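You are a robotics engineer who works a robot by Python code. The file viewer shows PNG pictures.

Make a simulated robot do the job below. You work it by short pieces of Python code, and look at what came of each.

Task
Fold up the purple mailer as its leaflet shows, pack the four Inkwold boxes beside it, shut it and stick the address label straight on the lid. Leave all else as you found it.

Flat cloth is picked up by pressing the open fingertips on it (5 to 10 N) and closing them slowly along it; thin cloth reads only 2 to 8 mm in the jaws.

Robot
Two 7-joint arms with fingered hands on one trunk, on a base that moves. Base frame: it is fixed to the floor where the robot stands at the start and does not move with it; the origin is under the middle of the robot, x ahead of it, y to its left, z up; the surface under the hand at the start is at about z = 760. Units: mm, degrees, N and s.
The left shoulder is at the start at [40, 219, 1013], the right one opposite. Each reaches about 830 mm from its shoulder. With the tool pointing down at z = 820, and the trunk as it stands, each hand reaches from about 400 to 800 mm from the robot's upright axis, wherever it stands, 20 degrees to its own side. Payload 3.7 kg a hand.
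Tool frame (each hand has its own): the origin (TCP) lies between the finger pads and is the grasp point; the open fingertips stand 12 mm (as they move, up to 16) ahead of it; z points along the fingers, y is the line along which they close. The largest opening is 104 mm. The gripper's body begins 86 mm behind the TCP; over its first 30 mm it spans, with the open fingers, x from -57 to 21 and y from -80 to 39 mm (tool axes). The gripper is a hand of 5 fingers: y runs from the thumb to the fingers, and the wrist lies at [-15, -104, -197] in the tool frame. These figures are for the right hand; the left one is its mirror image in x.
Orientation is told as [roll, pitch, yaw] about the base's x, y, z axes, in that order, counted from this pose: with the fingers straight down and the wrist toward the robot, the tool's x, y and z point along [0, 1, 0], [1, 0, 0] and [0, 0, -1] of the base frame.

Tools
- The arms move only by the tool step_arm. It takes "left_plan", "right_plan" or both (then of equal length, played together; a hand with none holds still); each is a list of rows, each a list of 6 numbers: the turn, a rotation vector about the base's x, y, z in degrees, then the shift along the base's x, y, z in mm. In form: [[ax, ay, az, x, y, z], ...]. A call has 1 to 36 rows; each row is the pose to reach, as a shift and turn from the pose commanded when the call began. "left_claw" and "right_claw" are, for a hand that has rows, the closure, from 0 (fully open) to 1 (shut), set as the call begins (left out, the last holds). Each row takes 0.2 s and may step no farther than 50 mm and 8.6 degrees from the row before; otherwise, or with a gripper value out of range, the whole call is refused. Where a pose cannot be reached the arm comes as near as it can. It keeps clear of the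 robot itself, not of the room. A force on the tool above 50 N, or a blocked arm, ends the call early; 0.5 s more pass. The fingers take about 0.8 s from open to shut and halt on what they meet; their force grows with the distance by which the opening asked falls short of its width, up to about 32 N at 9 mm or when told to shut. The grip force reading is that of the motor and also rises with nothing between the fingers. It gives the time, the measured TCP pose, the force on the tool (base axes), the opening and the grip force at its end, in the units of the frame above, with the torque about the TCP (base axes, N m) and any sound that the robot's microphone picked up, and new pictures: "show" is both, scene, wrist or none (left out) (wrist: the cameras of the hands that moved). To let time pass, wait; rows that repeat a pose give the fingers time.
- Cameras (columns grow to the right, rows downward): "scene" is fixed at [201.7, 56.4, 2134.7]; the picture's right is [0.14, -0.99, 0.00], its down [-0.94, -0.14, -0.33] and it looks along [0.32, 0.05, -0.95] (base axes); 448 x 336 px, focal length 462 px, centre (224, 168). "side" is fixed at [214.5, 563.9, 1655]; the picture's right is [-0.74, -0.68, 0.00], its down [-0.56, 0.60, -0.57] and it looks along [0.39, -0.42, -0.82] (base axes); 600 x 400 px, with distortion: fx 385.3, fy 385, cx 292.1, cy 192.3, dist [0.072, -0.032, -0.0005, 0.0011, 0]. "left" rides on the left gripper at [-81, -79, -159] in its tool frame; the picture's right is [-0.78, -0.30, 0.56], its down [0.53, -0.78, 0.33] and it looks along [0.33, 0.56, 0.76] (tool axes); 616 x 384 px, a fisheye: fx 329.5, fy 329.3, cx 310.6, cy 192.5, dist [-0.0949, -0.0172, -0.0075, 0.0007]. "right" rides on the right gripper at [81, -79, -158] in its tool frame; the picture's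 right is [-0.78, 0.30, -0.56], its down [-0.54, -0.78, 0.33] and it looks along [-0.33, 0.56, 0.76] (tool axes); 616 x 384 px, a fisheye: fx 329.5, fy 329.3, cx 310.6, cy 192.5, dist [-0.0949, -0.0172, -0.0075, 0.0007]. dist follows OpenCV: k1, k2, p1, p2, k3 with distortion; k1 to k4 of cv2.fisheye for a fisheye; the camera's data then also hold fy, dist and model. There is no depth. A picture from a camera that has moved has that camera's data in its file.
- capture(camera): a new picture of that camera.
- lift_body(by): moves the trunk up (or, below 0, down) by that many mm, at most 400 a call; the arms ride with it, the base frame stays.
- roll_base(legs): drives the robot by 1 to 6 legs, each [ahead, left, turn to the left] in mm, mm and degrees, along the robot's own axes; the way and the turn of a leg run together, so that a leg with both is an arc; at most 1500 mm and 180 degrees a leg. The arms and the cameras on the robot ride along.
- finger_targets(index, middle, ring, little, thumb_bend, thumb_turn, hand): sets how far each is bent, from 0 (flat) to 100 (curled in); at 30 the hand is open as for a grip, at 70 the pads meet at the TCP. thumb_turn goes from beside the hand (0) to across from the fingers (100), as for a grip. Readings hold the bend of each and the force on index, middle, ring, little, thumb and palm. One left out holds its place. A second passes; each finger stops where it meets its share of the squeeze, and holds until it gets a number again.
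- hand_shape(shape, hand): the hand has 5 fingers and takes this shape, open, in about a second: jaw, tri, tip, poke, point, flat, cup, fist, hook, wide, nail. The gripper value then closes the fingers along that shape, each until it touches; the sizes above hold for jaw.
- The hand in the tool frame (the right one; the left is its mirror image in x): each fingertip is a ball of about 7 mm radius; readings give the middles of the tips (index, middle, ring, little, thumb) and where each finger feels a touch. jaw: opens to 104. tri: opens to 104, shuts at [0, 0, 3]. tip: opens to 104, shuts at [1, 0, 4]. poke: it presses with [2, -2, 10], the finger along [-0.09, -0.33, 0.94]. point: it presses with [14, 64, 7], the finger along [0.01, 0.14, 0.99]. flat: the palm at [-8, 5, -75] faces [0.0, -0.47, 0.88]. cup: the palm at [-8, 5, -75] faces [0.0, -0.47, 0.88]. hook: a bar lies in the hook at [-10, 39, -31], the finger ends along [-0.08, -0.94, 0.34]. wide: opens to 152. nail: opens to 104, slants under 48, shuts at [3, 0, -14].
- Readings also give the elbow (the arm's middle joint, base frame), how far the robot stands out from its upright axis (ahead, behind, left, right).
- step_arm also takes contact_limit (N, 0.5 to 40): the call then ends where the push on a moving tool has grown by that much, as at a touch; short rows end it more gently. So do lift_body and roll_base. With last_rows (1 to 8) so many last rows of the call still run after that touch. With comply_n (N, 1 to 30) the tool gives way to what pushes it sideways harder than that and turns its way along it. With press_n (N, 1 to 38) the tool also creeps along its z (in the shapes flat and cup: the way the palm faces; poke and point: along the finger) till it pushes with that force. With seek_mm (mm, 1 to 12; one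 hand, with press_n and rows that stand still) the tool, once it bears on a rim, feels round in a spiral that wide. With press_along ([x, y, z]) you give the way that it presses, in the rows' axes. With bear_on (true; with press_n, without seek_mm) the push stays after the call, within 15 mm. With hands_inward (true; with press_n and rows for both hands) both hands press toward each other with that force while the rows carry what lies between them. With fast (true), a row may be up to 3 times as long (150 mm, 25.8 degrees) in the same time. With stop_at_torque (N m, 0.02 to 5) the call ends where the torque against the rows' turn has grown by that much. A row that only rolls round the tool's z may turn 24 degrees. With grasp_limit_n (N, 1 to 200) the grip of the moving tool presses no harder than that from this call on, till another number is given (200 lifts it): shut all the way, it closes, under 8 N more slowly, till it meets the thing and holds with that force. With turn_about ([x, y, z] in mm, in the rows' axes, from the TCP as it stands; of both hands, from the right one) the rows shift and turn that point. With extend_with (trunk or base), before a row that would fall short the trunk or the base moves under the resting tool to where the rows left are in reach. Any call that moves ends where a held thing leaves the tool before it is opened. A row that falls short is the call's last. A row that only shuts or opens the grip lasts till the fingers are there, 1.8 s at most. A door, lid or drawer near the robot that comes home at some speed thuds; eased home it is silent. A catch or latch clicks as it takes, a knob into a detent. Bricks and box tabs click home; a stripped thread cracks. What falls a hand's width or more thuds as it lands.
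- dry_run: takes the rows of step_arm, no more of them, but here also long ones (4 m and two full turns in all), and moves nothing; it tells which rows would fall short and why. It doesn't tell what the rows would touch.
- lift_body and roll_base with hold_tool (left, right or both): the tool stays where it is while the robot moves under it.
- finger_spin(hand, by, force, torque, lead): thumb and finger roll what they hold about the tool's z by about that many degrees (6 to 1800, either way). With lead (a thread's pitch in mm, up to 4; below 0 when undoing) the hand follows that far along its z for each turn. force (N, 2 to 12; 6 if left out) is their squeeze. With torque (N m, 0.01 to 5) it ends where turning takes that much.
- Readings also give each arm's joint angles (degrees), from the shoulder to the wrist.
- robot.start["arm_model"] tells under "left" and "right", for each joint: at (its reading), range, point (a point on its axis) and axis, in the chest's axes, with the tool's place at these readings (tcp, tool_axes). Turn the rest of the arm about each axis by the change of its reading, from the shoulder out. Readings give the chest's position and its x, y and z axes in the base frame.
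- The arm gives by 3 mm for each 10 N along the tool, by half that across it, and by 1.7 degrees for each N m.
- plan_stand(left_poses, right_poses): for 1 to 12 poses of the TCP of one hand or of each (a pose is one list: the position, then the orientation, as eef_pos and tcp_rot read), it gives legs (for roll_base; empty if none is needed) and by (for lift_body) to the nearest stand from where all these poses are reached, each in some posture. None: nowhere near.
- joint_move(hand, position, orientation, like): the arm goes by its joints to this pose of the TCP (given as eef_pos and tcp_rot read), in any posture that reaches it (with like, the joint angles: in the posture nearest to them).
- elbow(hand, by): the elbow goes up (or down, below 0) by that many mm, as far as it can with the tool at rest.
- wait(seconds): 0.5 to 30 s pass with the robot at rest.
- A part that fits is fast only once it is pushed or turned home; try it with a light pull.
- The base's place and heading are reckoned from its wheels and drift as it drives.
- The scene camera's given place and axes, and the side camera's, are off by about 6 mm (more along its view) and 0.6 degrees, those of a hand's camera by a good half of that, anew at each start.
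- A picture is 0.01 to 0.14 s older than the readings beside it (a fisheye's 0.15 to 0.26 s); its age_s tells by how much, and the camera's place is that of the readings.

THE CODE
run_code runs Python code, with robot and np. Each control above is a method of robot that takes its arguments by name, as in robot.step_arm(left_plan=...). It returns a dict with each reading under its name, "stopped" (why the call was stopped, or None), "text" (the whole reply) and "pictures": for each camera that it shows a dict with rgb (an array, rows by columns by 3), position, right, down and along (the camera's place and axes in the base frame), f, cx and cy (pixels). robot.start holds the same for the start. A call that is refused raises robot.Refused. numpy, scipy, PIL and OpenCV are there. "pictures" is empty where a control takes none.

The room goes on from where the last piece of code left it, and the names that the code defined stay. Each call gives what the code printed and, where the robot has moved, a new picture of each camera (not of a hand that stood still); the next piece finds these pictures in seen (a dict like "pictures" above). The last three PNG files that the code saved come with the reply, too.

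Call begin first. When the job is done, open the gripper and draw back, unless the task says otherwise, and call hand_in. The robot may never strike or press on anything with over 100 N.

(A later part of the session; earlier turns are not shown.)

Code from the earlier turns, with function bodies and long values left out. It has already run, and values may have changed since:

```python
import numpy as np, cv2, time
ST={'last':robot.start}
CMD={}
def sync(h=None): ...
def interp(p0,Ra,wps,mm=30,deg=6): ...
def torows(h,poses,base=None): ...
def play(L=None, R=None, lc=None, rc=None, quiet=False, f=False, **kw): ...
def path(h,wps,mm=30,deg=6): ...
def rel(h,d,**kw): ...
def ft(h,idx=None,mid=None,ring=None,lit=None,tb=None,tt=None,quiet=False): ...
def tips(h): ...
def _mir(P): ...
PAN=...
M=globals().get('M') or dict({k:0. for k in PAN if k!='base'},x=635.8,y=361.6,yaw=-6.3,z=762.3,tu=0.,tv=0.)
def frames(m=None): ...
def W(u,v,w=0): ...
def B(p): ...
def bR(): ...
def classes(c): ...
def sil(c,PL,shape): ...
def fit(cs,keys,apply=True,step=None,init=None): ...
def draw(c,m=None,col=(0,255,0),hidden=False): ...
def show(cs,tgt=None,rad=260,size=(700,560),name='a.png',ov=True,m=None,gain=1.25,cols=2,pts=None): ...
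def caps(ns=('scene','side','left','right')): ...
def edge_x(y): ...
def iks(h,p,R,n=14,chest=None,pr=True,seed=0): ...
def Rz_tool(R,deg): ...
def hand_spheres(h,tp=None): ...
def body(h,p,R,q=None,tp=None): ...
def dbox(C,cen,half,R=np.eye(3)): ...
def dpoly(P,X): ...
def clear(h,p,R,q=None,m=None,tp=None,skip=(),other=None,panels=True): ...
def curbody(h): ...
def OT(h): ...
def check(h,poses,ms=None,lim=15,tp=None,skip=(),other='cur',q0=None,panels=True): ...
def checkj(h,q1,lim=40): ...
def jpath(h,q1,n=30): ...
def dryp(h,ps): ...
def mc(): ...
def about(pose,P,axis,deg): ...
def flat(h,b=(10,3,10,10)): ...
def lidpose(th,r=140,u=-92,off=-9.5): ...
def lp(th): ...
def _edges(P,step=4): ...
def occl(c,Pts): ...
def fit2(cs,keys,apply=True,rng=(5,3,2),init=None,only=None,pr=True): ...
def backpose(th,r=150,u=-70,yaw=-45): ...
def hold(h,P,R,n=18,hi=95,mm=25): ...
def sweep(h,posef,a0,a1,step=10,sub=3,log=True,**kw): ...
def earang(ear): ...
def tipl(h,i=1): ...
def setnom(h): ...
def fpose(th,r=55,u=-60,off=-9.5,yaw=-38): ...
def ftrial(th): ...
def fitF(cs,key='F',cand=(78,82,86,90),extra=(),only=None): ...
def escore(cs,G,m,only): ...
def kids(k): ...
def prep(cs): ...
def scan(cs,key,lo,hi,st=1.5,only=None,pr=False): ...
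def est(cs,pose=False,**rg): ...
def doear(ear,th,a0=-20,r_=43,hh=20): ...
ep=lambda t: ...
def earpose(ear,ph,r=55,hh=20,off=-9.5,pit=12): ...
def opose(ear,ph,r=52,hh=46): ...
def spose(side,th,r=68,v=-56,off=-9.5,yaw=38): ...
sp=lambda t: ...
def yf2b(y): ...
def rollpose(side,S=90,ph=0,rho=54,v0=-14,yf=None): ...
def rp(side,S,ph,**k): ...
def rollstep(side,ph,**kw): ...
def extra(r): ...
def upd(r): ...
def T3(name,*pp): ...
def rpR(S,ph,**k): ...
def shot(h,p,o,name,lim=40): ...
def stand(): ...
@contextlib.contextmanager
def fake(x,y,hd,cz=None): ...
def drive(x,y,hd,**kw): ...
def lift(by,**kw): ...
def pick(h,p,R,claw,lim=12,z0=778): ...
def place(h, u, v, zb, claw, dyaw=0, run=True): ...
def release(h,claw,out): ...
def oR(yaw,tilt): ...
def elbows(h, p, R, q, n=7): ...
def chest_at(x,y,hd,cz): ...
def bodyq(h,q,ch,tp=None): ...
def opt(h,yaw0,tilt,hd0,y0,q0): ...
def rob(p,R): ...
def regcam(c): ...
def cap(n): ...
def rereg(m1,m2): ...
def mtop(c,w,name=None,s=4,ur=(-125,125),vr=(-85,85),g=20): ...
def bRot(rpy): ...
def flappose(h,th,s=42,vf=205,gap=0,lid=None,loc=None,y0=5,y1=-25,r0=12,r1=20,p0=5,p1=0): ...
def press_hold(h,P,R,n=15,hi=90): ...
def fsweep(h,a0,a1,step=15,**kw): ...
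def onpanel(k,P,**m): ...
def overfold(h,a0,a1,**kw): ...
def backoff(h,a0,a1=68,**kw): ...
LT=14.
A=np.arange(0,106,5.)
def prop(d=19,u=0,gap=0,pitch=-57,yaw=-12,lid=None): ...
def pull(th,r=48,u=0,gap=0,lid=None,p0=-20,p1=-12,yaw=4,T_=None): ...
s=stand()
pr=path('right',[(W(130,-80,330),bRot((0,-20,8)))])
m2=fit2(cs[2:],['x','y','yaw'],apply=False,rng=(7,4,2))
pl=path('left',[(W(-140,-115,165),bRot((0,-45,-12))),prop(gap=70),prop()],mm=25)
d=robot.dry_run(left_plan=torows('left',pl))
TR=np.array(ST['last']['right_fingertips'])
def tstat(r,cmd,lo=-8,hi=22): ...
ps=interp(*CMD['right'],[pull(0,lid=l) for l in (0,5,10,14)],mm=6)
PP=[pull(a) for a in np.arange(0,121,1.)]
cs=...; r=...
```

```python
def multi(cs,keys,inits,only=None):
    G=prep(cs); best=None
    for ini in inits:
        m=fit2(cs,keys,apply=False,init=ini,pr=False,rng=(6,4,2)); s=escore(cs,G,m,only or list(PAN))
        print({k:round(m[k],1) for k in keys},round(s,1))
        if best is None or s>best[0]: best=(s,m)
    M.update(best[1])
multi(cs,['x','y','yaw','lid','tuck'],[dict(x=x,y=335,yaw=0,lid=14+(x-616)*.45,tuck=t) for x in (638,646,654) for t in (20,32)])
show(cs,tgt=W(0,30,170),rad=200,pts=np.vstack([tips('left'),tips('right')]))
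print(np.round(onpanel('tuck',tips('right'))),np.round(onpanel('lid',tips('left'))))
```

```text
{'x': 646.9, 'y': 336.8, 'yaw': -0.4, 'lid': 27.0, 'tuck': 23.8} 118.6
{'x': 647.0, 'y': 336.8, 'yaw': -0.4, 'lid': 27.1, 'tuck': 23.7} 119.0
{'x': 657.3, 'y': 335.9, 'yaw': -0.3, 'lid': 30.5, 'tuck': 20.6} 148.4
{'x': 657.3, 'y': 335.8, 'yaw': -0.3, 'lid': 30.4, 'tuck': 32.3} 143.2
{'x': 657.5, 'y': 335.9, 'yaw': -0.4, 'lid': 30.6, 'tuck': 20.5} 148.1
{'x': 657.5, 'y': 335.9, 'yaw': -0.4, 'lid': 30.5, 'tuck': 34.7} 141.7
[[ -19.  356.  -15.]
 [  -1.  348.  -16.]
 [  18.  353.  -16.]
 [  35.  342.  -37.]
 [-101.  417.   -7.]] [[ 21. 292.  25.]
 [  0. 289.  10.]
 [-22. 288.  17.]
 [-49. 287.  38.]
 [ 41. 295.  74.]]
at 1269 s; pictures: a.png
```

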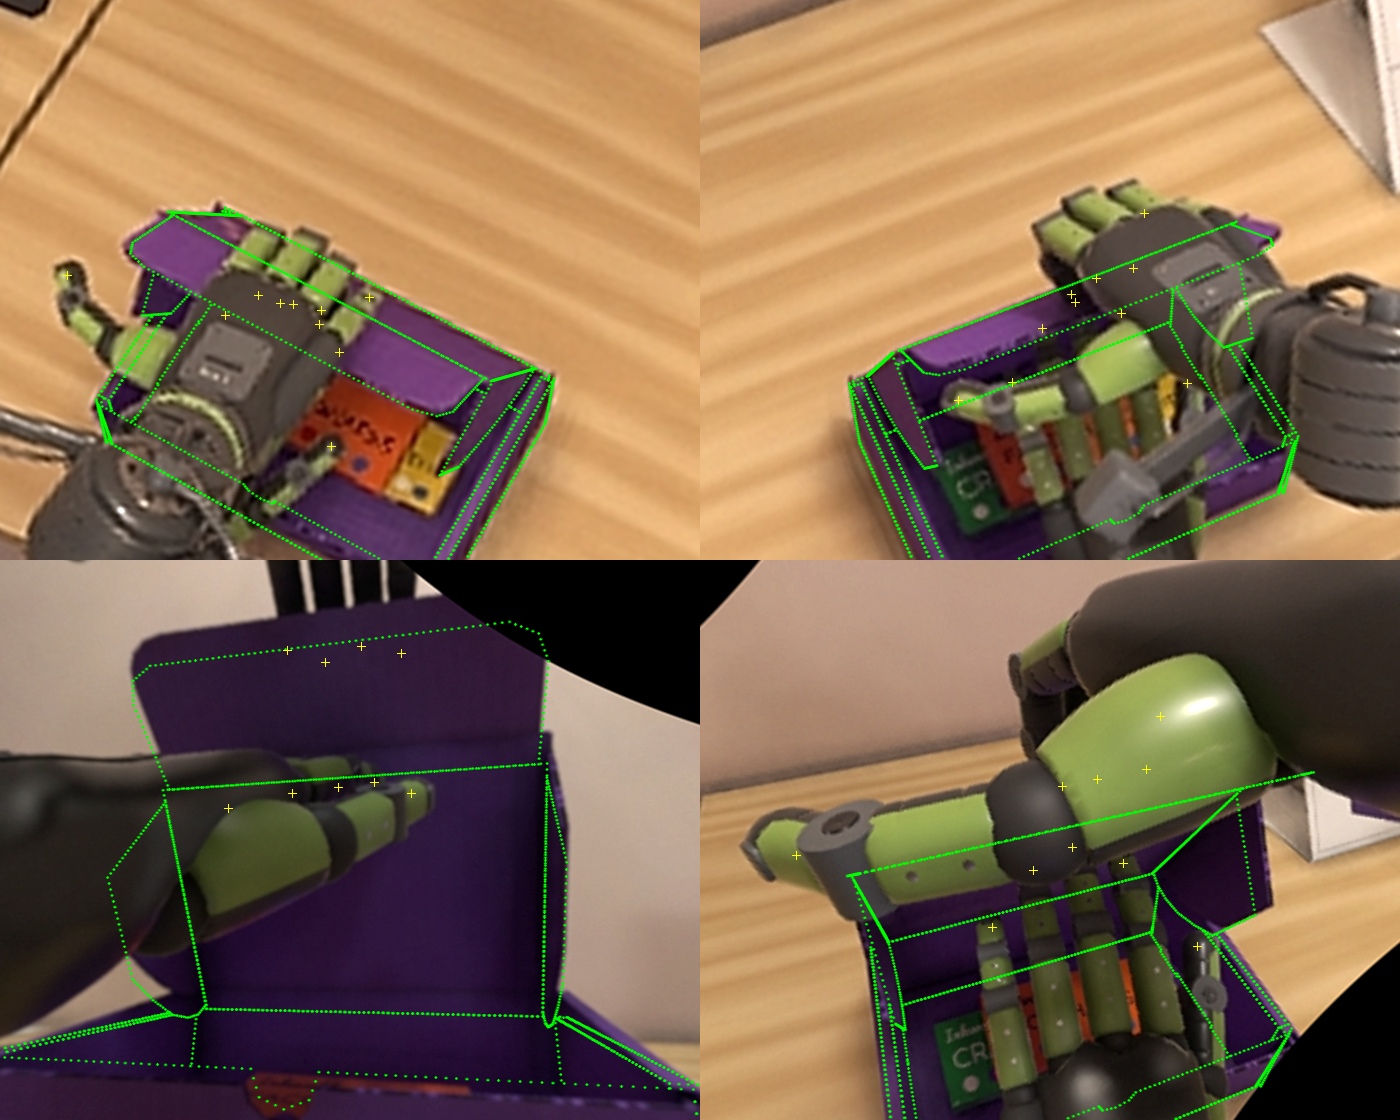

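```python
multi(cs,['x','y','z','yaw','tu','lid','tuck'],[dict(x=x,z=761+74*np.sin(np.radians(t)),tu=t,lid=l,tuck=22) for x in (657,662) for t in (3,5) for l in (24,28)])
show(cs,tgt=W(0,30,170),rad=200,pts=np.vstack([tips('left'),tips('right')]))
print(np.round(onpanel('tuck',tips('right'))),np.round(onpanel('lid',tips('left'))))
```

```text
{'x': 658.7, 'y': 335.8, 'z': 767.4, 'yaw': -0.4, 'tu': 5.7, 'lid': 25.3, 'tuck': 19.3} 214.0
{'x': 658.7, 'y': 335.8, 'z': 767.4, 'yaw': -0.4, 'tu': 5.7, 'lid': 25.3, 'tuck': 19.4} 214.3
{'x': 658.8, 'y': 335.8, 'z': 767.4, 'yaw': -0.4, 'tu': 5.7, 'lid': 25.3, 'tuck': 19.4} 213.8
{'x': 658.7, 'y': 336.2, 'z': 767.9, 'yaw': -0.5, 'tu': 6.1, 'lid': 25.3, 'tuck': 29.2} 211.6
{'x': 658.9, 'y': 335.8, 'z': 767.3, 'yaw': -0.6, 'tu': 5.6, 'lid': 25.1, 'tuck': 12.0} 208.2
{'x': 658.9, 'y': 335.9, 'z': 767.4, 'yaw': -0.4, 'tu': 5.8, 'lid': 25.3, 'tuck': 19.4} 213.9
{'x': 658.9, 'y': 335.8, 'z': 767.4, 'yaw': -0.4, 'tu': 5.8, 'lid': 25.4, 'tuck': 19.4} 214.0
{'x': 659.0, 'y': 336.0, 'z': 767.7, 'yaw': -0.5, 'tu': 5.9, 'lid': 25.5, 'tuck': -4.5} 211.8
[[ -19.  342.  -10.]
 [  -1.  334.  -10.]
 [  18.  339.  -10.]
 [  35.  328.  -32.]
 [-101.  403.   -0.]] [[ 21. 278.  25.]
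 [  0. 274.  10.]
 [-23. 273.  17.]
 [-49. 272.  38.]
 [ 41. 281.  73.]]
at 1269 s; pictures: a.png
```

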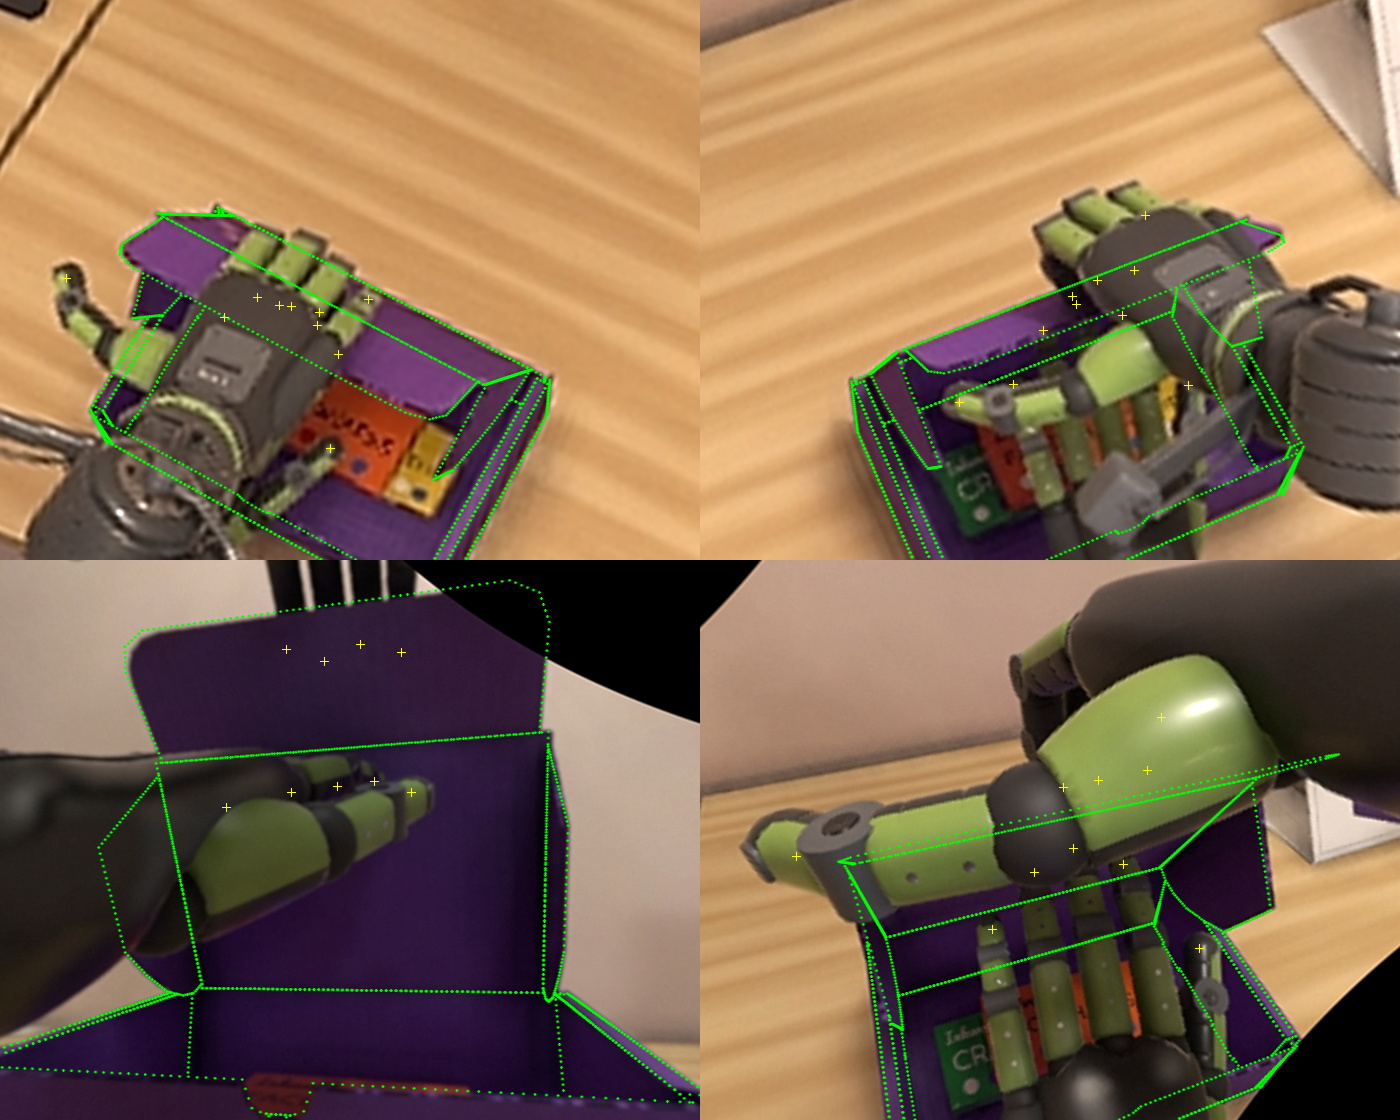

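```python
Ft=frames()['tuck'][0]; n=Ft[:,2]
pR,RR=CMD['right']; pL,RL=CMD['left']
# ease off: both go down a little while the hook backs away along the flap normal
play(L=interp(pL,RL,[(pL+[0,0,-10],RL)],mm=2),R=interp(pR,RR,[(pR-n*18+[0,0,-10],RR)],mm=4),f=True)
pR,RR=CMD['right']
ps=interp(pR,RR,[(pR+[45,0,40],RR),(pR+[95,0,62],RR)],mm=8); check('right',ps,lim=-50); r=play(R=ps,f=True)
robot.wait(seconds=.5); cs=caps(); M.update(tu=0.,z=761.)
multi(cs,['x','y','yaw','lid','tuck'],[dict(x=x,lid=l,tuck=5) for x in (656,662) for l in (6,12,18)])
show(cs,tgt=W(0,30,170),rad=200,pts=np.vstack([tips('left'),tips('right')]))
```

```text
t=1270.5 stop=None
  L p=[613.4 332.  844.7] rpy=[  0.2 -56.8 -11.1] F=[ 0.2 -0.1  0.9] w=96.0 g=0.1
    ff=[0.  0.  0.  0.  0.  0.1] bend=[ 0.  0.  1.  1. 70.  0.] q=[ 30.   11.9 -60.1  78.4 -69.8 -40.9 101.4]
  R p=[605.4 341.9 989.6] rpy=[  0.1 -16.4   4.7] F=[1.2 1.  1.1] w=87.3 g=0.7
    ff=[0.8 0.  0.2 0.  0.  0. ] bend=[59. 52. 58. 31. 40.  8.] q=[ 74.8  18.4 -74.5  94.5  26.5 -80.6  68.4]
  >> left joints allow a turn about the tool's z of: [140.0, -50.0]
  >> right joints allow a turn about the tool's z of: [110.0, -130.0]
right n=15 ikerr 0 (32, 'J2', 14) [ 84.   9. -71.  65.  35. -69.  53.] 
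t=1274.0 stop=None
  R p=[ 702.   342.6 1052.3] rpy=[  0.1 -16.3   4.7] F=[0.  0.1 0.2] w=86.8 g=0.1
    ff=[0.  0.  0.  0.  0.1 0. ] bend=[60. 52. 58. 31. 40.  8.] q=[ 83.4   9.7 -70.2  66.8  34.8 -69.8  53.1]
  >> right joints allow a turn about the tool's z of: [60.0, -70.0]
{'x': 658.4, 'y': 336.4, 'yaw': 0.2, 'lid': 11.3, 'tuck': -6.2} 198.5
{'x': 658.4, 'y': 336.4, 'yaw': 0.2, 'lid': 11.4, 'tuck': -6.5} 198.4
{'x': 658.3, 'y': 336.7, 'yaw': 0.6, 'lid': 16.1, 'tuck': 12.0} 174.6
{'x': 658.5, 'y': 336.5, 'yaw': 0.3, 'lid': 9.8, 'tuck': 412.4} 181.6
{'x': 658.4, 'y': 336.4, 'yaw': 0.2, 'lid': 11.2, 'tuck': -0.0} 203.1
{'x': 658.2, 'y': 336.5, 'yaw': 0.5, 'lid': 11.6, 'tuck': 21.4} 186.8
at 1274 s; pictures: scene, right, left, side, a.png
```

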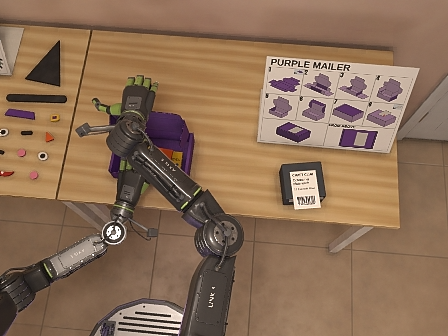

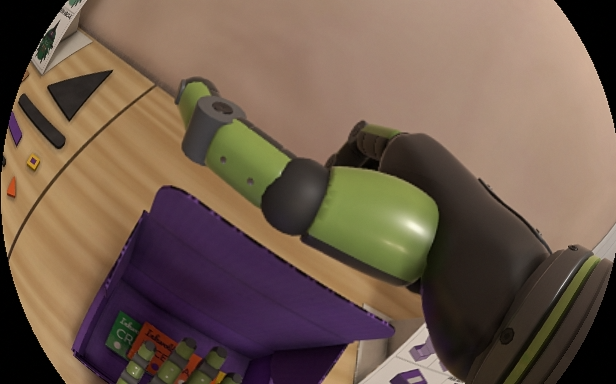

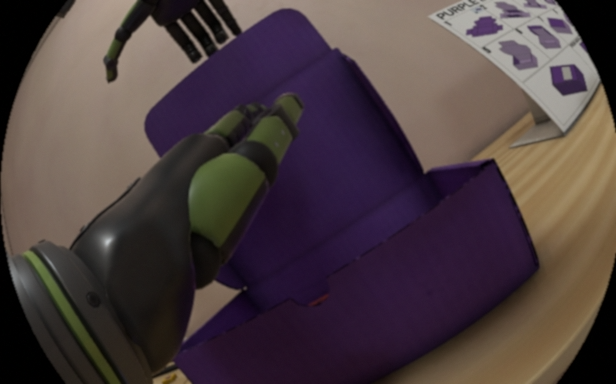

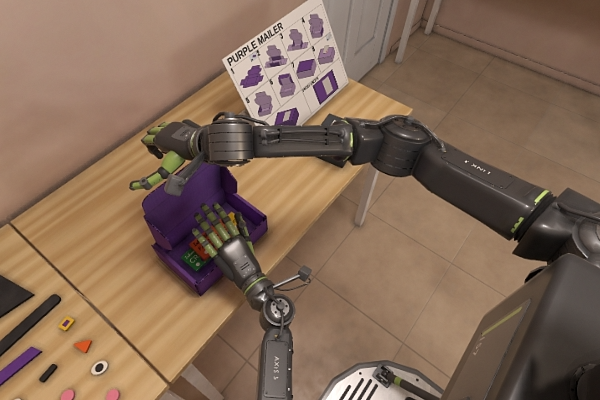

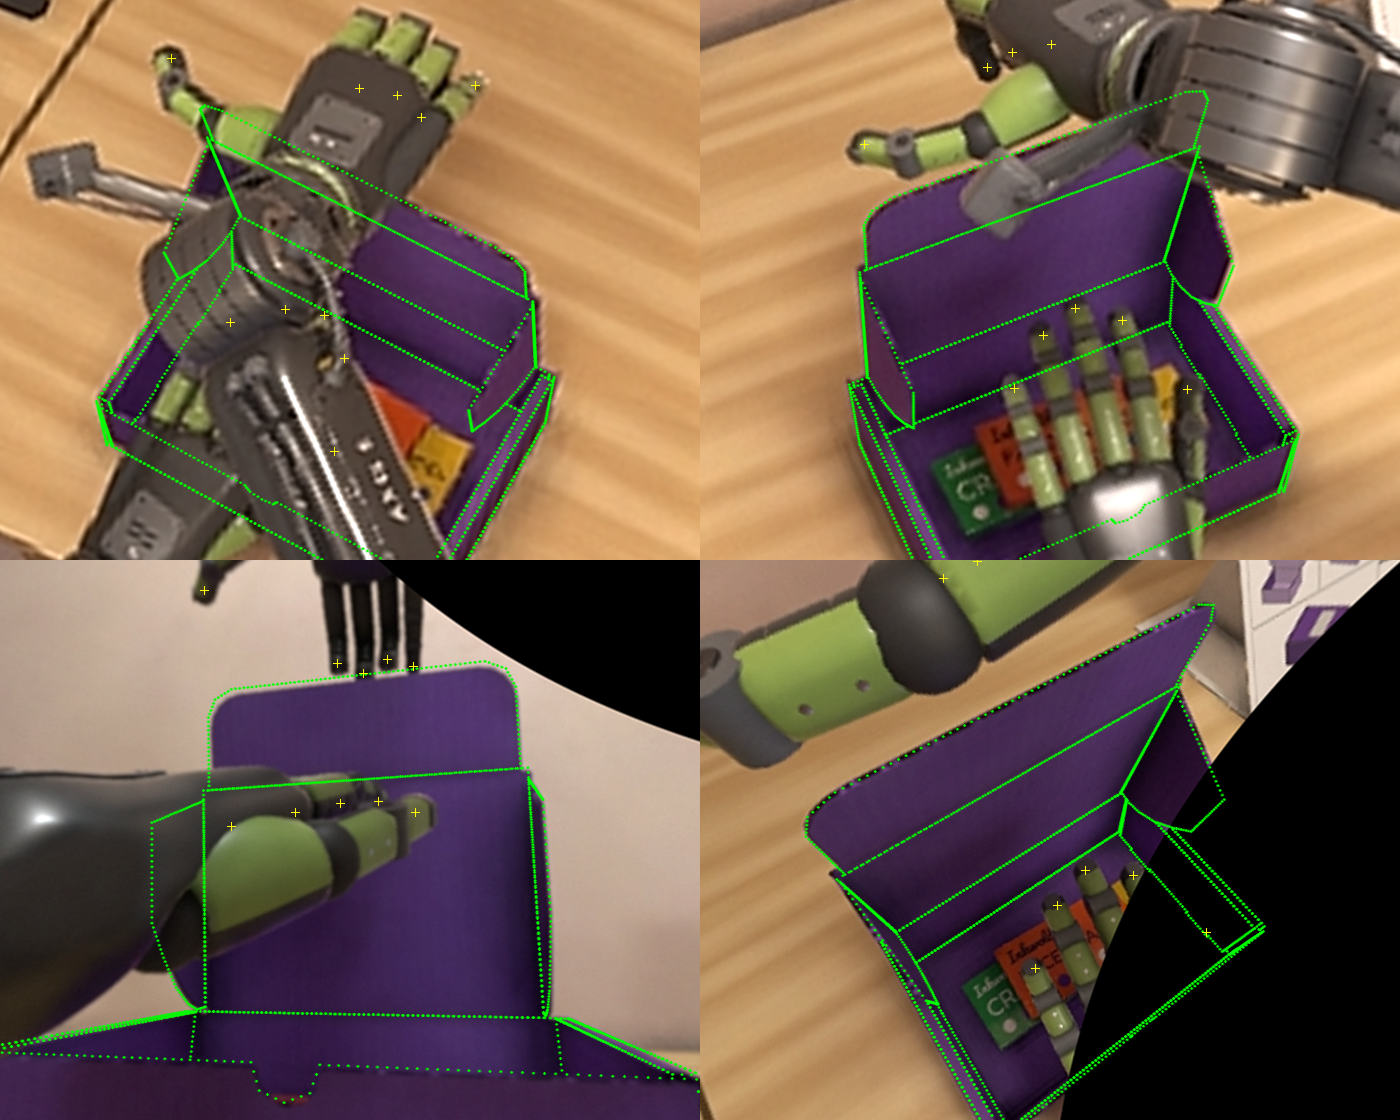

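```python
LT=M['lid']; print({k:round(M[k],1) for k in ('x','y','yaw','lid','tuck')}); M['tuck']=0.
pl=path('left',[prop(d=10,gap=30,pitch=-66)],mm=15); check('left',pl,lim=30); r=play(L=pl,f=True)
for i in range(3): ft('left',None,None,None,None,52,100,quiet=True)
sync('left'); r=ST['last']; TL=np.array(r['left_fingertips']); print(TL,r['left_bend'],r['left_finger forces'])
print(np.round([B(x) for x in tips('left')]))
pl=path('left',[prop(d=10,gap=0,pitch=-66)],mm=8); check('left',pl,lim=30)
p,R=pl[-1]
for t in ([0,-35,3],[0,-60,2],[0,-72,-3]): print(np.round(B(p+R@t)))
```

```text
{'x': 658.4, 'y': 336.4, 'yaw': 0.2, 'lid': 11.2, 'tuck': -0.0}
left n=3 ikerr 0 (32, 'J2', 2) [ 36.   9. -66.  63. -88. -45. 126.] F:29(th@2) lid:29(tip1@2)
t=1275.5 stop=None
  L p=[645.6 330.4 856.8] rpy=[ -0.3 -66.2 -11.3] F=[-0.2  0.   0.2] w=96.0 g=0.0
    ff=[0.  0.1 0.  0.  0.  0.1] bend=[ 0.  0.  1.  1. 70.  0.] q=[ 35.2   8.6 -63.9  64.5 -88.8 -44.2 124.5]
  >> left joints allow a turn about the tool's z of: [310.0, -60.0]
[[-12.4  95.7 -24.9]
 [ 11.5 106.2 -18.6]
 [ 32.2  96.4 -24. ]
 [ 54.6  74.5 -36.6]
 [-75.7 -12.3 -29.2]] [0.0, 0.0, 1.0, 1.0, 38.0, 31.0] [0.0, 0.1, 0.0, 0.1, 0.0, 0.0]
[[ 19.  -1. 192.]
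 [ -2.  14. 199.]
 [-24.   9. 192.]
 [-50.  -6. 177.]
 [ 71. -61.  95.]]
left n=4 ikerr 0 (29, 'J2', 3) [ 40.   6. -65.  56. -91. -43. 131.] F:-1(th@1) lid:-0(tip1@3) tuck:5(tip1@3)
[ 3.  5. 66.]
[ 1. -6. 43.]
[ -1. -15.  34.]
at 1279 s; pictures: scene, left, side
```

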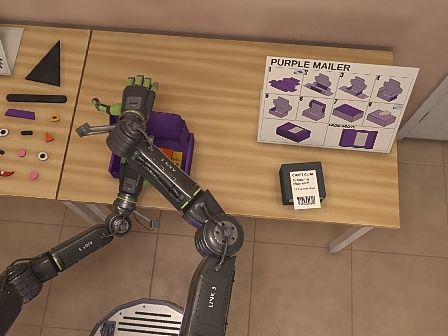

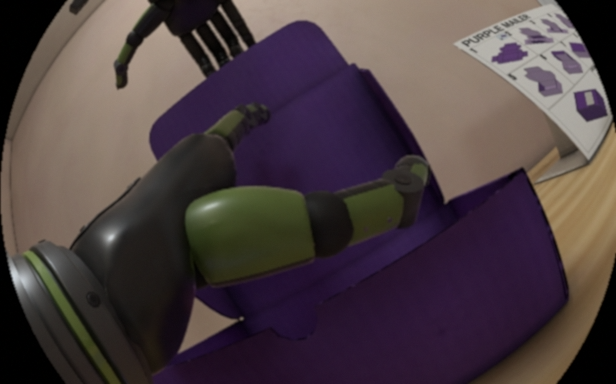

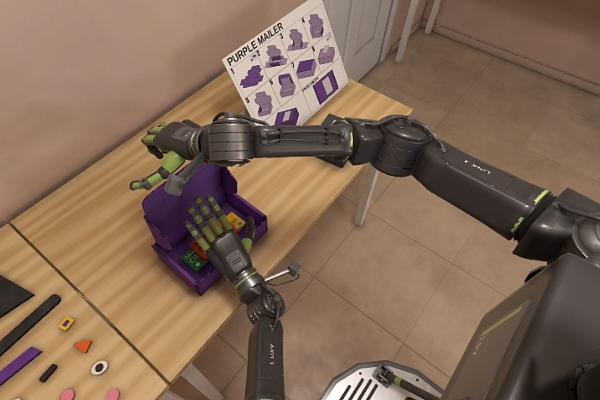

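```python
rel('left',[-10,0,35],mm=15,quiet=True)
for i in range(6):
    ft('left',None,None,None,None,55,100,quiet=True); r=ST['last']; print(r['left_fingertips'][4],r['left_bend'],np.round(B(tips('left')[4])))
    if r['left_bend'][5]>95 and abs(r['left_bend'][4]-55)<8: break
sync('left'); TL=np.array(r['left_fingertips'])
pl=path('left',[prop(d=10,gap=25,pitch=-66),prop(d=10,gap=0,pitch=-66)],mm=8); check('left',pl,lim=30)
```

```text
[-72.9, -25.1, -23.1] [0.0, 0.0, 1.0, 1.0, 38.0, 37.0] [ 72. -69. 115.]
[-69.0, -27.4, -19.2] [0.0, 0.0, 1.0, 1.0, 38.0, 41.0] [ 69. -66. 112.]
[-65.3, -29.1, -15.0] [0.0, 0.0, 1.0, 1.0, 38.0, 44.0] [ 66. -62. 108.]
[-61.6, -34.7, -13.3] [0.0, 0.0, 1.0, 1.0, 38.0, 41.0] [ 62. -62. 102.]
[-58.3, -32.1, -9.4] [0.0, 0.0, 1.0, 1.0, 38.0, 43.0] [ 60. -57. 103.]
[-54.5, -33.7, -7.5] [0.0, 0.0, 1.0, 1.0, 38.0, 46.0] [ 57. -55. 101.]
left n=9 ikerr 0 (29, 'J2', 8) [ 40.   6. -65.  56. -91. -43. 131.] F:-10(th@5) lid:-0(tip1@8) tuck:5(tip1@8)
at 1288 s; pictures: scene, left, side
```

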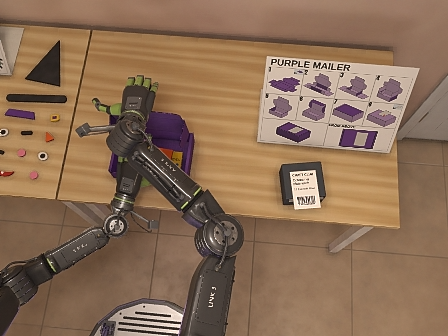

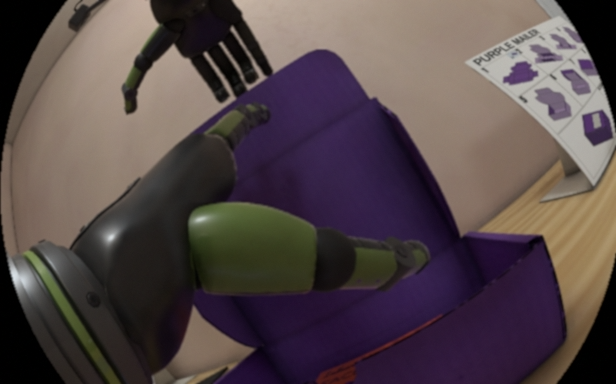

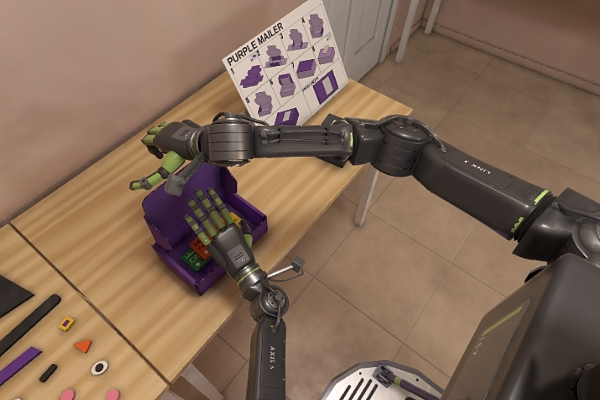

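```python
rel('left',[-10,0,20],mm=15,quiet=True)
r=upd(robot.hand_shape(shape='jaw',hand='left')); print(r['left_fingertips'],r['left_bend'],r['left_finger forces'])
for i in range(4):
    ft('left',2,2,2,2,44,100,quiet=True); r=ST['last']; print(r['left_fingertips'][1],r['left_fingertips'][4],r['left_bend'],np.round(B(tips('left')[4])))
    if max(r['left_bend'][:4])<6 and r['left_bend'][4]>41: break
sync('left'); TL=np.array(r['left_fingertips']); print(TL)
pl=path('left',[prop(d=-15,gap=15,pitch=-66),prop(d=10,gap=6,pitch=-66),prop(d=10,gap=0,pitch=-66)],mm=8); check('left',pl,lim=30)
p,R=pl[-1]; print(np.round([B(p+R@t) for t in TL]))
```

```text
[[-6.9, 61.8, 0.9], [10.9, 63.7, 4.2], [28.1, 65.7, -1.7], [44.2, 60.3, -20.4], [-3.9, -58.1, 2.2]] [28.0, 27.0, 25.0, 28.0, 33.0, 97.0] [0.1, 0.0, 0.0, 0.0, 0.0, 0.0]
[10.9, 86.8, -7.0] [1.3, -47.8, 2.9] [23.0, 13.0, 9.0, 26.0, 33.0, 99.0] [  2. -50. 104.]
[10.5, 99.3, -13.1] [-1.7, -60.8, 0.7] [11.0, 6.0, 2.0, 15.0, 22.0, 100.0] [  4. -58.  93.]
[10.8, 104.3, -17.3] [1.8, -59.0, 1.7] [2.0, 2.0, 2.0, 0.0, 30.0, 99.0] [  1. -56.  95.]
[10.8, 104.3, -17.3] [1.9, -57.4, 0.6] [2.0, 2.0, 2.0, 2.0, 32.0, 100.0] [  0. -56.  97.]
[[-11.2  94.2 -22.6]
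 [ 10.8 104.3 -17.3]
 [ 31.9  95.7 -20.5]
 [ 53.3  75.4 -35. ]
 [  1.9 -57.4   0.6]]
left n=11 ikerr 0 (29, 'J2', 10) [ 40.   6. -64.  56. -90. -42. 130.] F:4(th@8) lid:-0(tip1@10) tuck:5(tip1@10)
[[ 20.  31. 196.]
 [  0.  44. 203.]
 [-22.  43. 197.]
 [-47.  26. 184.]
 [ -2.  -6.  48.]]
at 1295 s; pictures: scene, left, side
```

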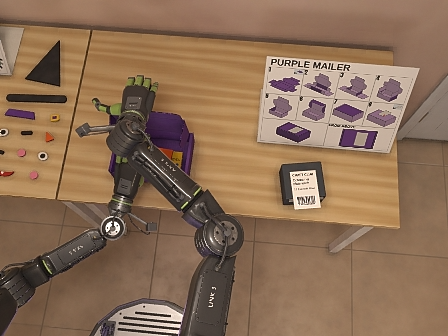

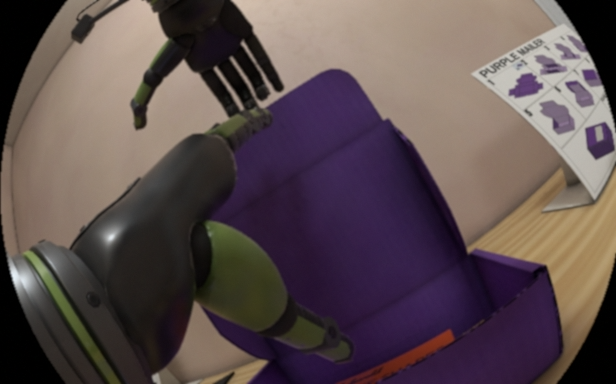

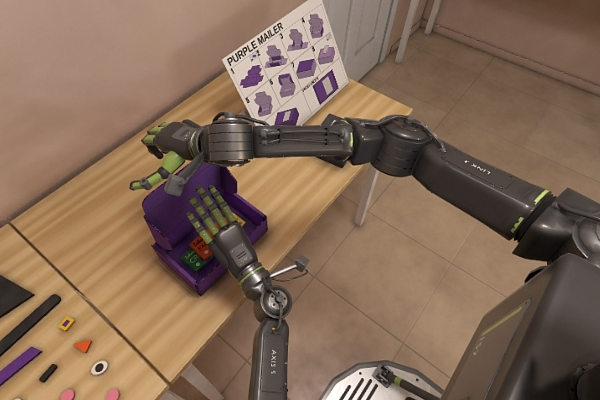

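```python
r=play(L=pl,contact_limit=3,f=True)
print(np.round([B(x) for x in tips('left')]))
for i in range(2):
    ft('left',None,None,None,None,14,100,quiet=True); r=ST['last']; print(r['left_fingertips'][4],r['left_bend'],r['left_finger forces'],r['left_contact_force'],r['left_touch'][4],np.round(B(tips('left')[4])))
cs=caps(); show(cs,tgt=W(0,10,120),rad=200,pts=np.vstack([tips('left'),tips('right')]))
```

```text
t=1298.9 stop=None
  L p=[677.  333.9 862.4] rpy=[  0.8 -65.9 -12.4] F=[-1.5  0.3  2.8] w=139.9 g=1.4
    ff=[0.1 0.1 0.1 0.  2.6 0.1] bend=[  2.   2.   2.   2.  32. 100.] q=[ 39.3   6.2 -63.4  57.1 -90.5 -41.9 129. ]
  >> left joints allow a turn about the tool's z of: [130.0, -60.0]
[[ 18.  34. 195.]
 [ -2.  47. 202.]
 [-24.  45. 196.]
 [-49.  28. 184.]
 [ -1.  -3.  47.]]
[-9.9, -66.3, -0.5] [2.0, 2.0, 2.0, 2.0, 14.0, 92.0] [0.1, 0.0, 0.1, 0.0, 11.5, 0.0] [2.4, -0.4, 11.9] [-14.7, -76.3, 2.1] [ 8. -9. 46.]
[-7.1, -64.9, -0.6] [2.0, 2.0, 2.0, 2.0, 24.0, 98.0] [0.0, 0.0, 0.1, 0.0, 9.5, 0.1] [-1.2, -3.0, 9.1] [-11.3, -73.8, 3.2] [  8. -11.  47.]
at 1301 s; pictures: scene, left, side, a.png
```

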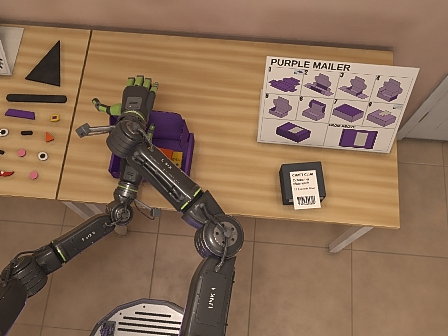

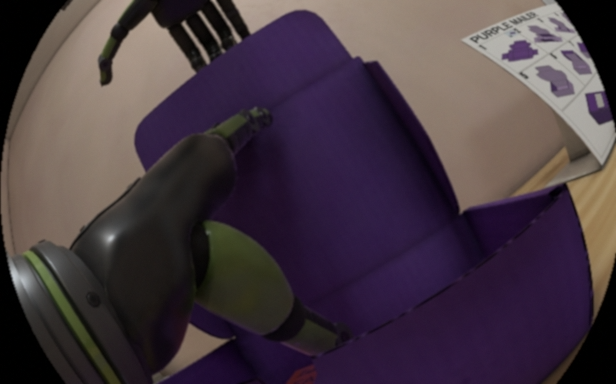

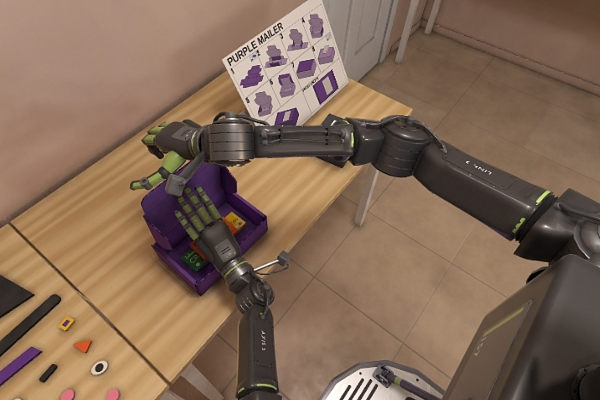

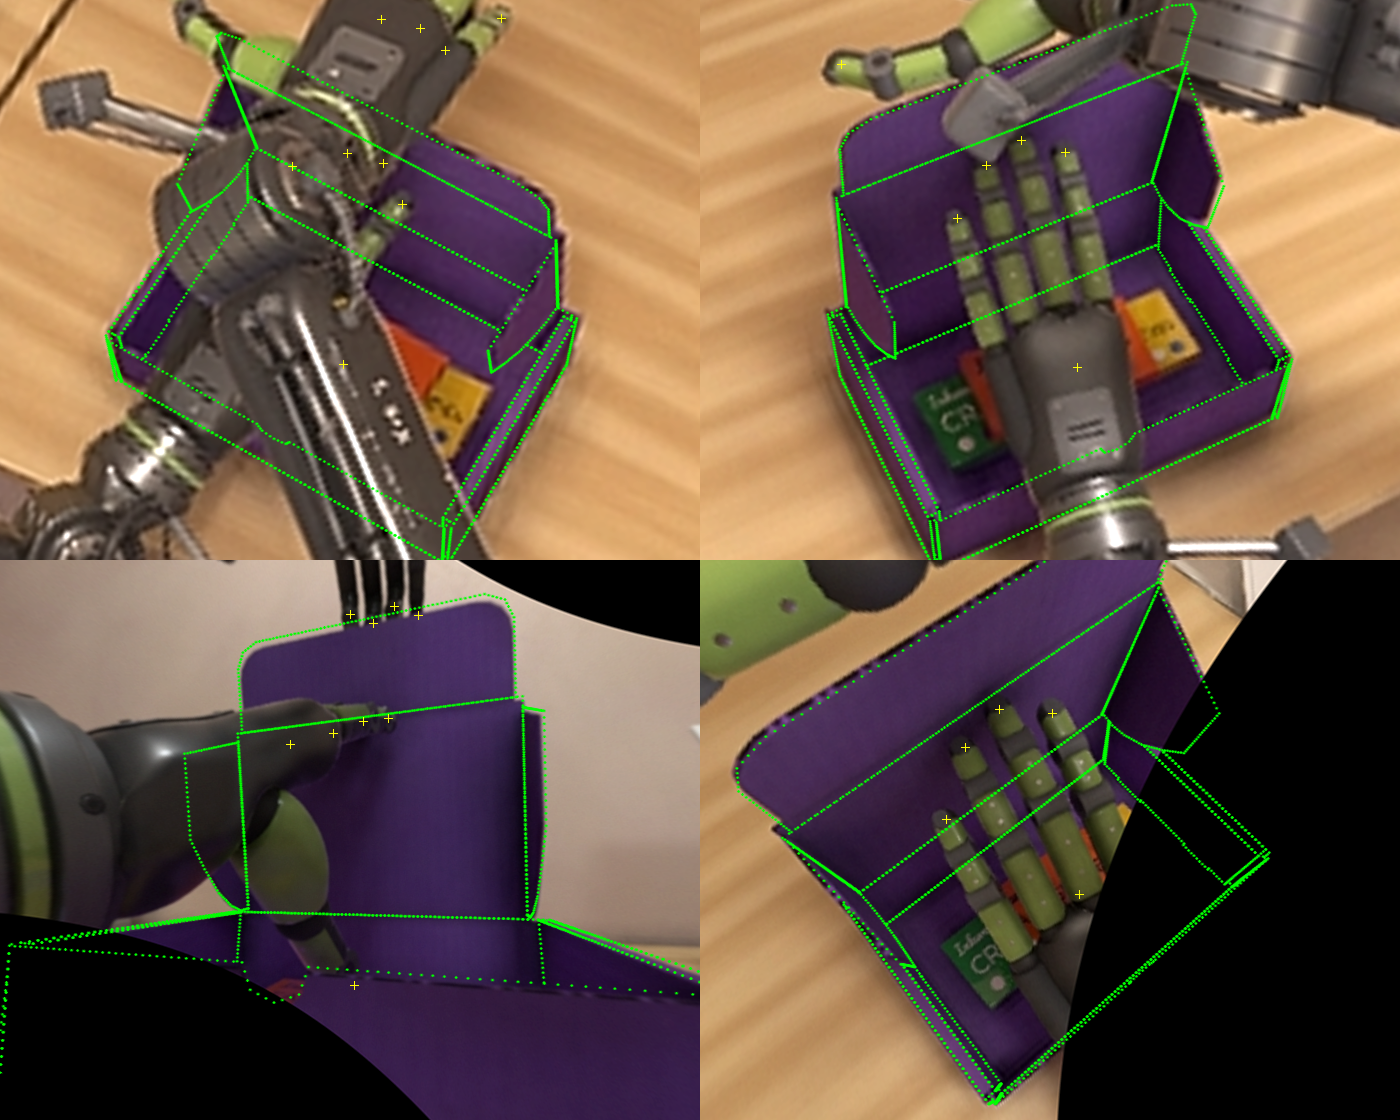

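```python
fit2(cs,['x','y','yaw','lid'],rng=(3,2)); print(np.round(onpanel('lid',tips('left')),1))
LT=M['lid']; TR=np.array(ST['last']['right_fingertips']); RR_=50
def tstat(r,cmd,lo=-6,hi=22):
    cs=caps(); M['tuck']=float(np.clip(M['tuck'],-5,130)); scan(cs,'tuck',M['tuck']+lo,M['tuck']+hi); t=M['tuck']
    fit2(cs,['x','y','yaw','lid'],rng=(4,2),pr=False)
    X=onpanel('tuck',tips('right')[:3]); i=X[:,2].argmax()
    print('cmd',cmd,{k:round(M[k],1) for k in ('x','yaw','lid','tuck')},'tip on tuck r=%.0f n=%.0f'%(X[i,1]-292,X[i,2]),'FR',np.round(np.array(r['right_contact_force'])@bR(),1),r['right_finger forces'][:3],'FL',np.round(np.array(r['left_contact_force'])@bR(),1),r['left_finger forces'][:5])
    return cs
pre=path('right',[pull(0,r=90,gap=14),pull(0,r=RR_,gap=8),pull(0,r=RR_)],mm=12); check('right',pre,lim=30); play(R=pre,quiet=True)
PP=[pull(a,r=RR_) for a in np.arange(0,141,1.)]
for a0,a1 in ((0,20),(20,35),(35,50),(50,65)):
    r=play(R=interp(*CMD['right'],PP[a0+5:a1+1:5],mm=6),quiet=True); cs=tstat(r,a1)
show(cs,tgt=W(0,30,170),rad=200,pts=np.vstack([tips('left'),tips('right')]))
```

```text
fit2 x=658.0 y=336.5 yaw=0.2 lid=10.7 n 2004 med 0.40
[[ 20.4 282.3  20.5]
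 [  0.7 286.8   6.3]
 [-21.3 280.6   9.3]
 [-46.5 270.8  27.9]
 [  8.2 137.5  89.1]]
right n=6 ikerr 0 (34, 'J2', 0) [ 77.  12. -73.  74.  26. -68.  61.] tuck:1(tip0@5)
cmd 20 {'x': 657.5, 'yaw': -0.2, 'lid': 11.3, 'tuck': 12.0} tip on tuck r=50 n=-7 FR [-0.6  2.9 -0.1] [1.5, 0.1, 1.0] FL [ 2.1 -3.1  7.8] [0.0, 3.9, 0.0, 0.0, 8.6]
cmd 35 {'x': 659.0, 'yaw': -0.2, 'lid': 12.4, 'tuck': 18.0} tip on tuck r=54 n=-2 FR [0.2 4.1 2.1] [3.0, 0.2, 1.9] FL [ 0.8 -5.2  8. ] [0.0, 10.3, 0.0, 0.1, 11.2]
cmd 50 {'x': 659.6, 'yaw': 0.1, 'lid': 13.3, 'tuck': 39.0} tip on tuck r=50 n=-9 FR [0.7 4.9 3.4] [2.1, 2.0, 1.8] FL [ 2.  -7.5  6.4] [0.0, 13.9, 0.0, 0.1, 8.7]
cmd 65 {'x': 660.1, 'yaw': 0.1, 'lid': 13.0, 'tuck': 55.5} tip on tuck r=43 n=-12 FR [-0.3  3.9  5.7] [0.5, 4.7, 1.2] FL [ 2.  -4.8  6.9] [0.0, 34.1, 0.0, 0.0, 8.9]
at 1308 s; pictures: scene, right, side, a.png
```

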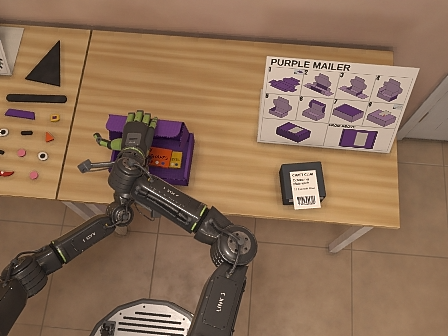

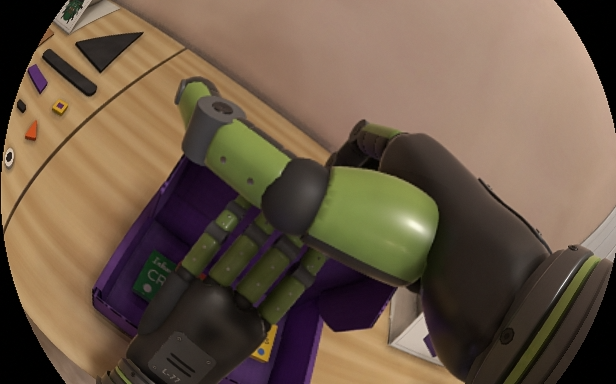

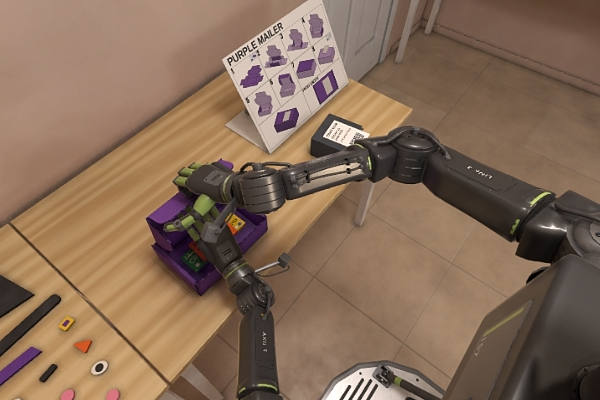

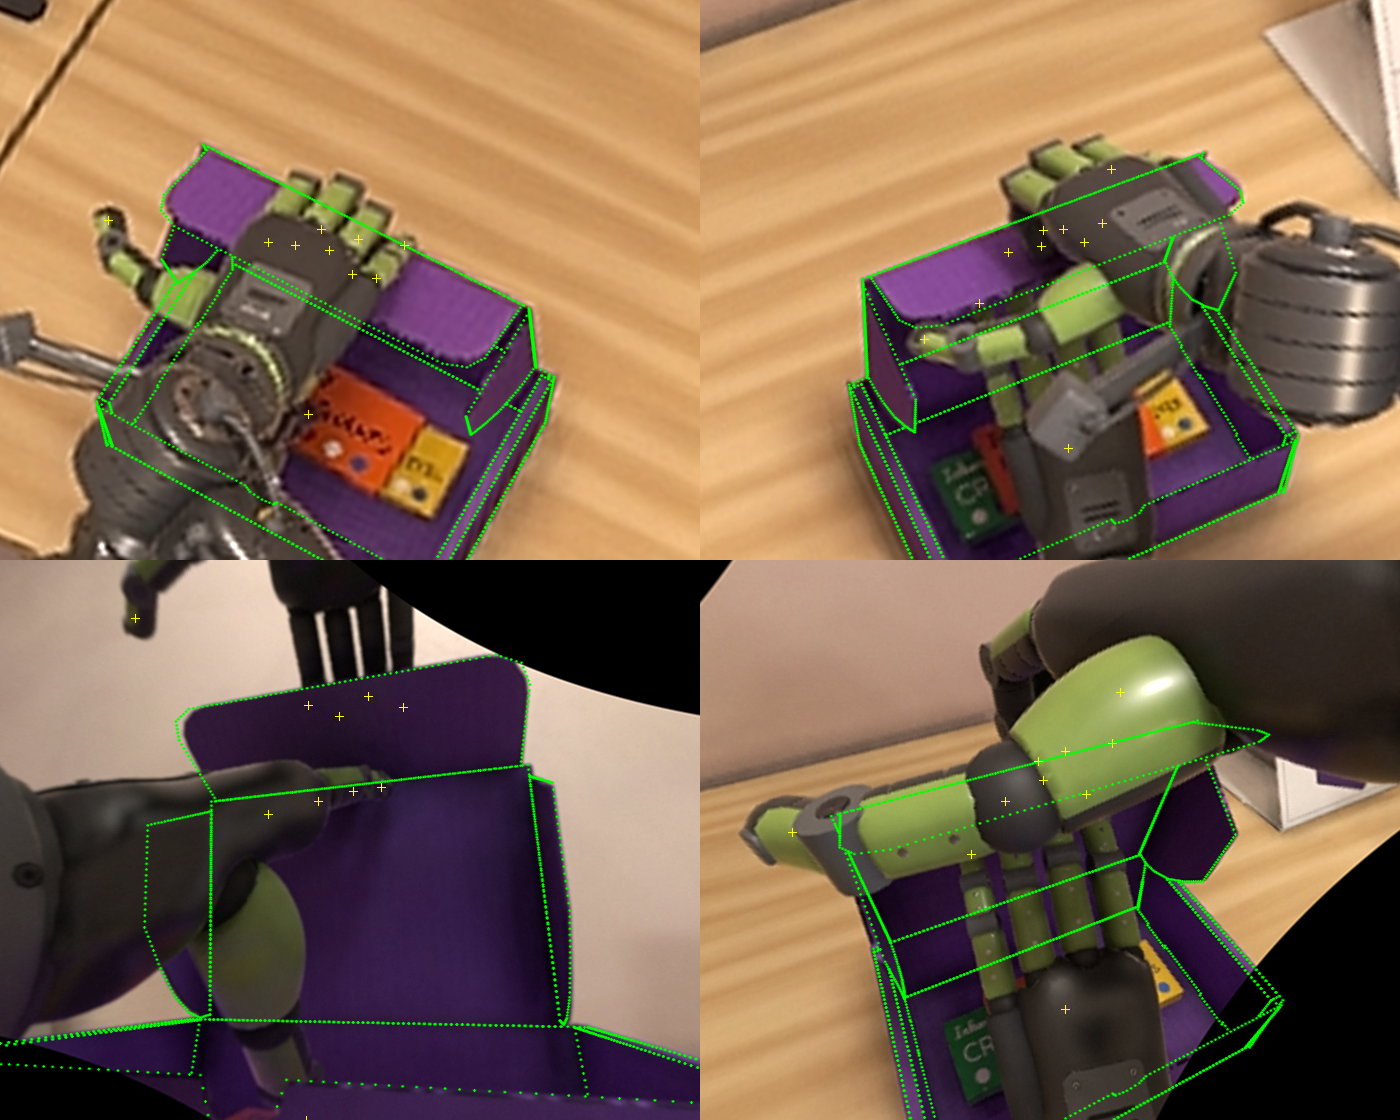

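```python
r=play(R=interp(*CMD['right'],[PP[55],PP[45],PP[35],PP[28]],mm=6),quiet=True); cs=tstat(r,28,lo=-40,hi=0)
for i in range(3):
    ft('left',7,10,8,None,None,None,quiet=True); r=ST['last']; print(r['left_bend'],r['left_finger forces'],np.round(onpanel('lid',tips('left')[:3]),1).tolist())
    if onpanel('lid',tips('left')[1])[1]<280: break
```

```text
cmd 28 {'x': 659.6, 'yaw': 0.1, 'lid': 10.9, 'tuck': 53.0} tip on tuck r=38 n=-30 FR [ 0.1 -0.3 -0.7] [0.3, 0.0, 0.0] FL [2.6 0.1 9.4] [0.0, 0.5, 0.1, 0.0, 10.0]
[4.0, 5.0, 8.0, 2.0, 16.0, 100.0] [0.1, 1.5, 0.1, 0.0, 10.3, 0.0] [[19.2, 278.1, 20.9], [-0.3, 280.8, 7.6], [-19.8, 273.2, 10.4]]
[4.0, 7.0, 8.0, 2.0, 25.0, 100.0] [0.0, 1.9, 0.0, 0.0, 10.1, 0.0] [[18.6, 277.6, 21.0], [1.5, 275.4, 5.8], [-19.7, 272.0, 10.2]]
at 1313 s; pictures: scene, right, side
```

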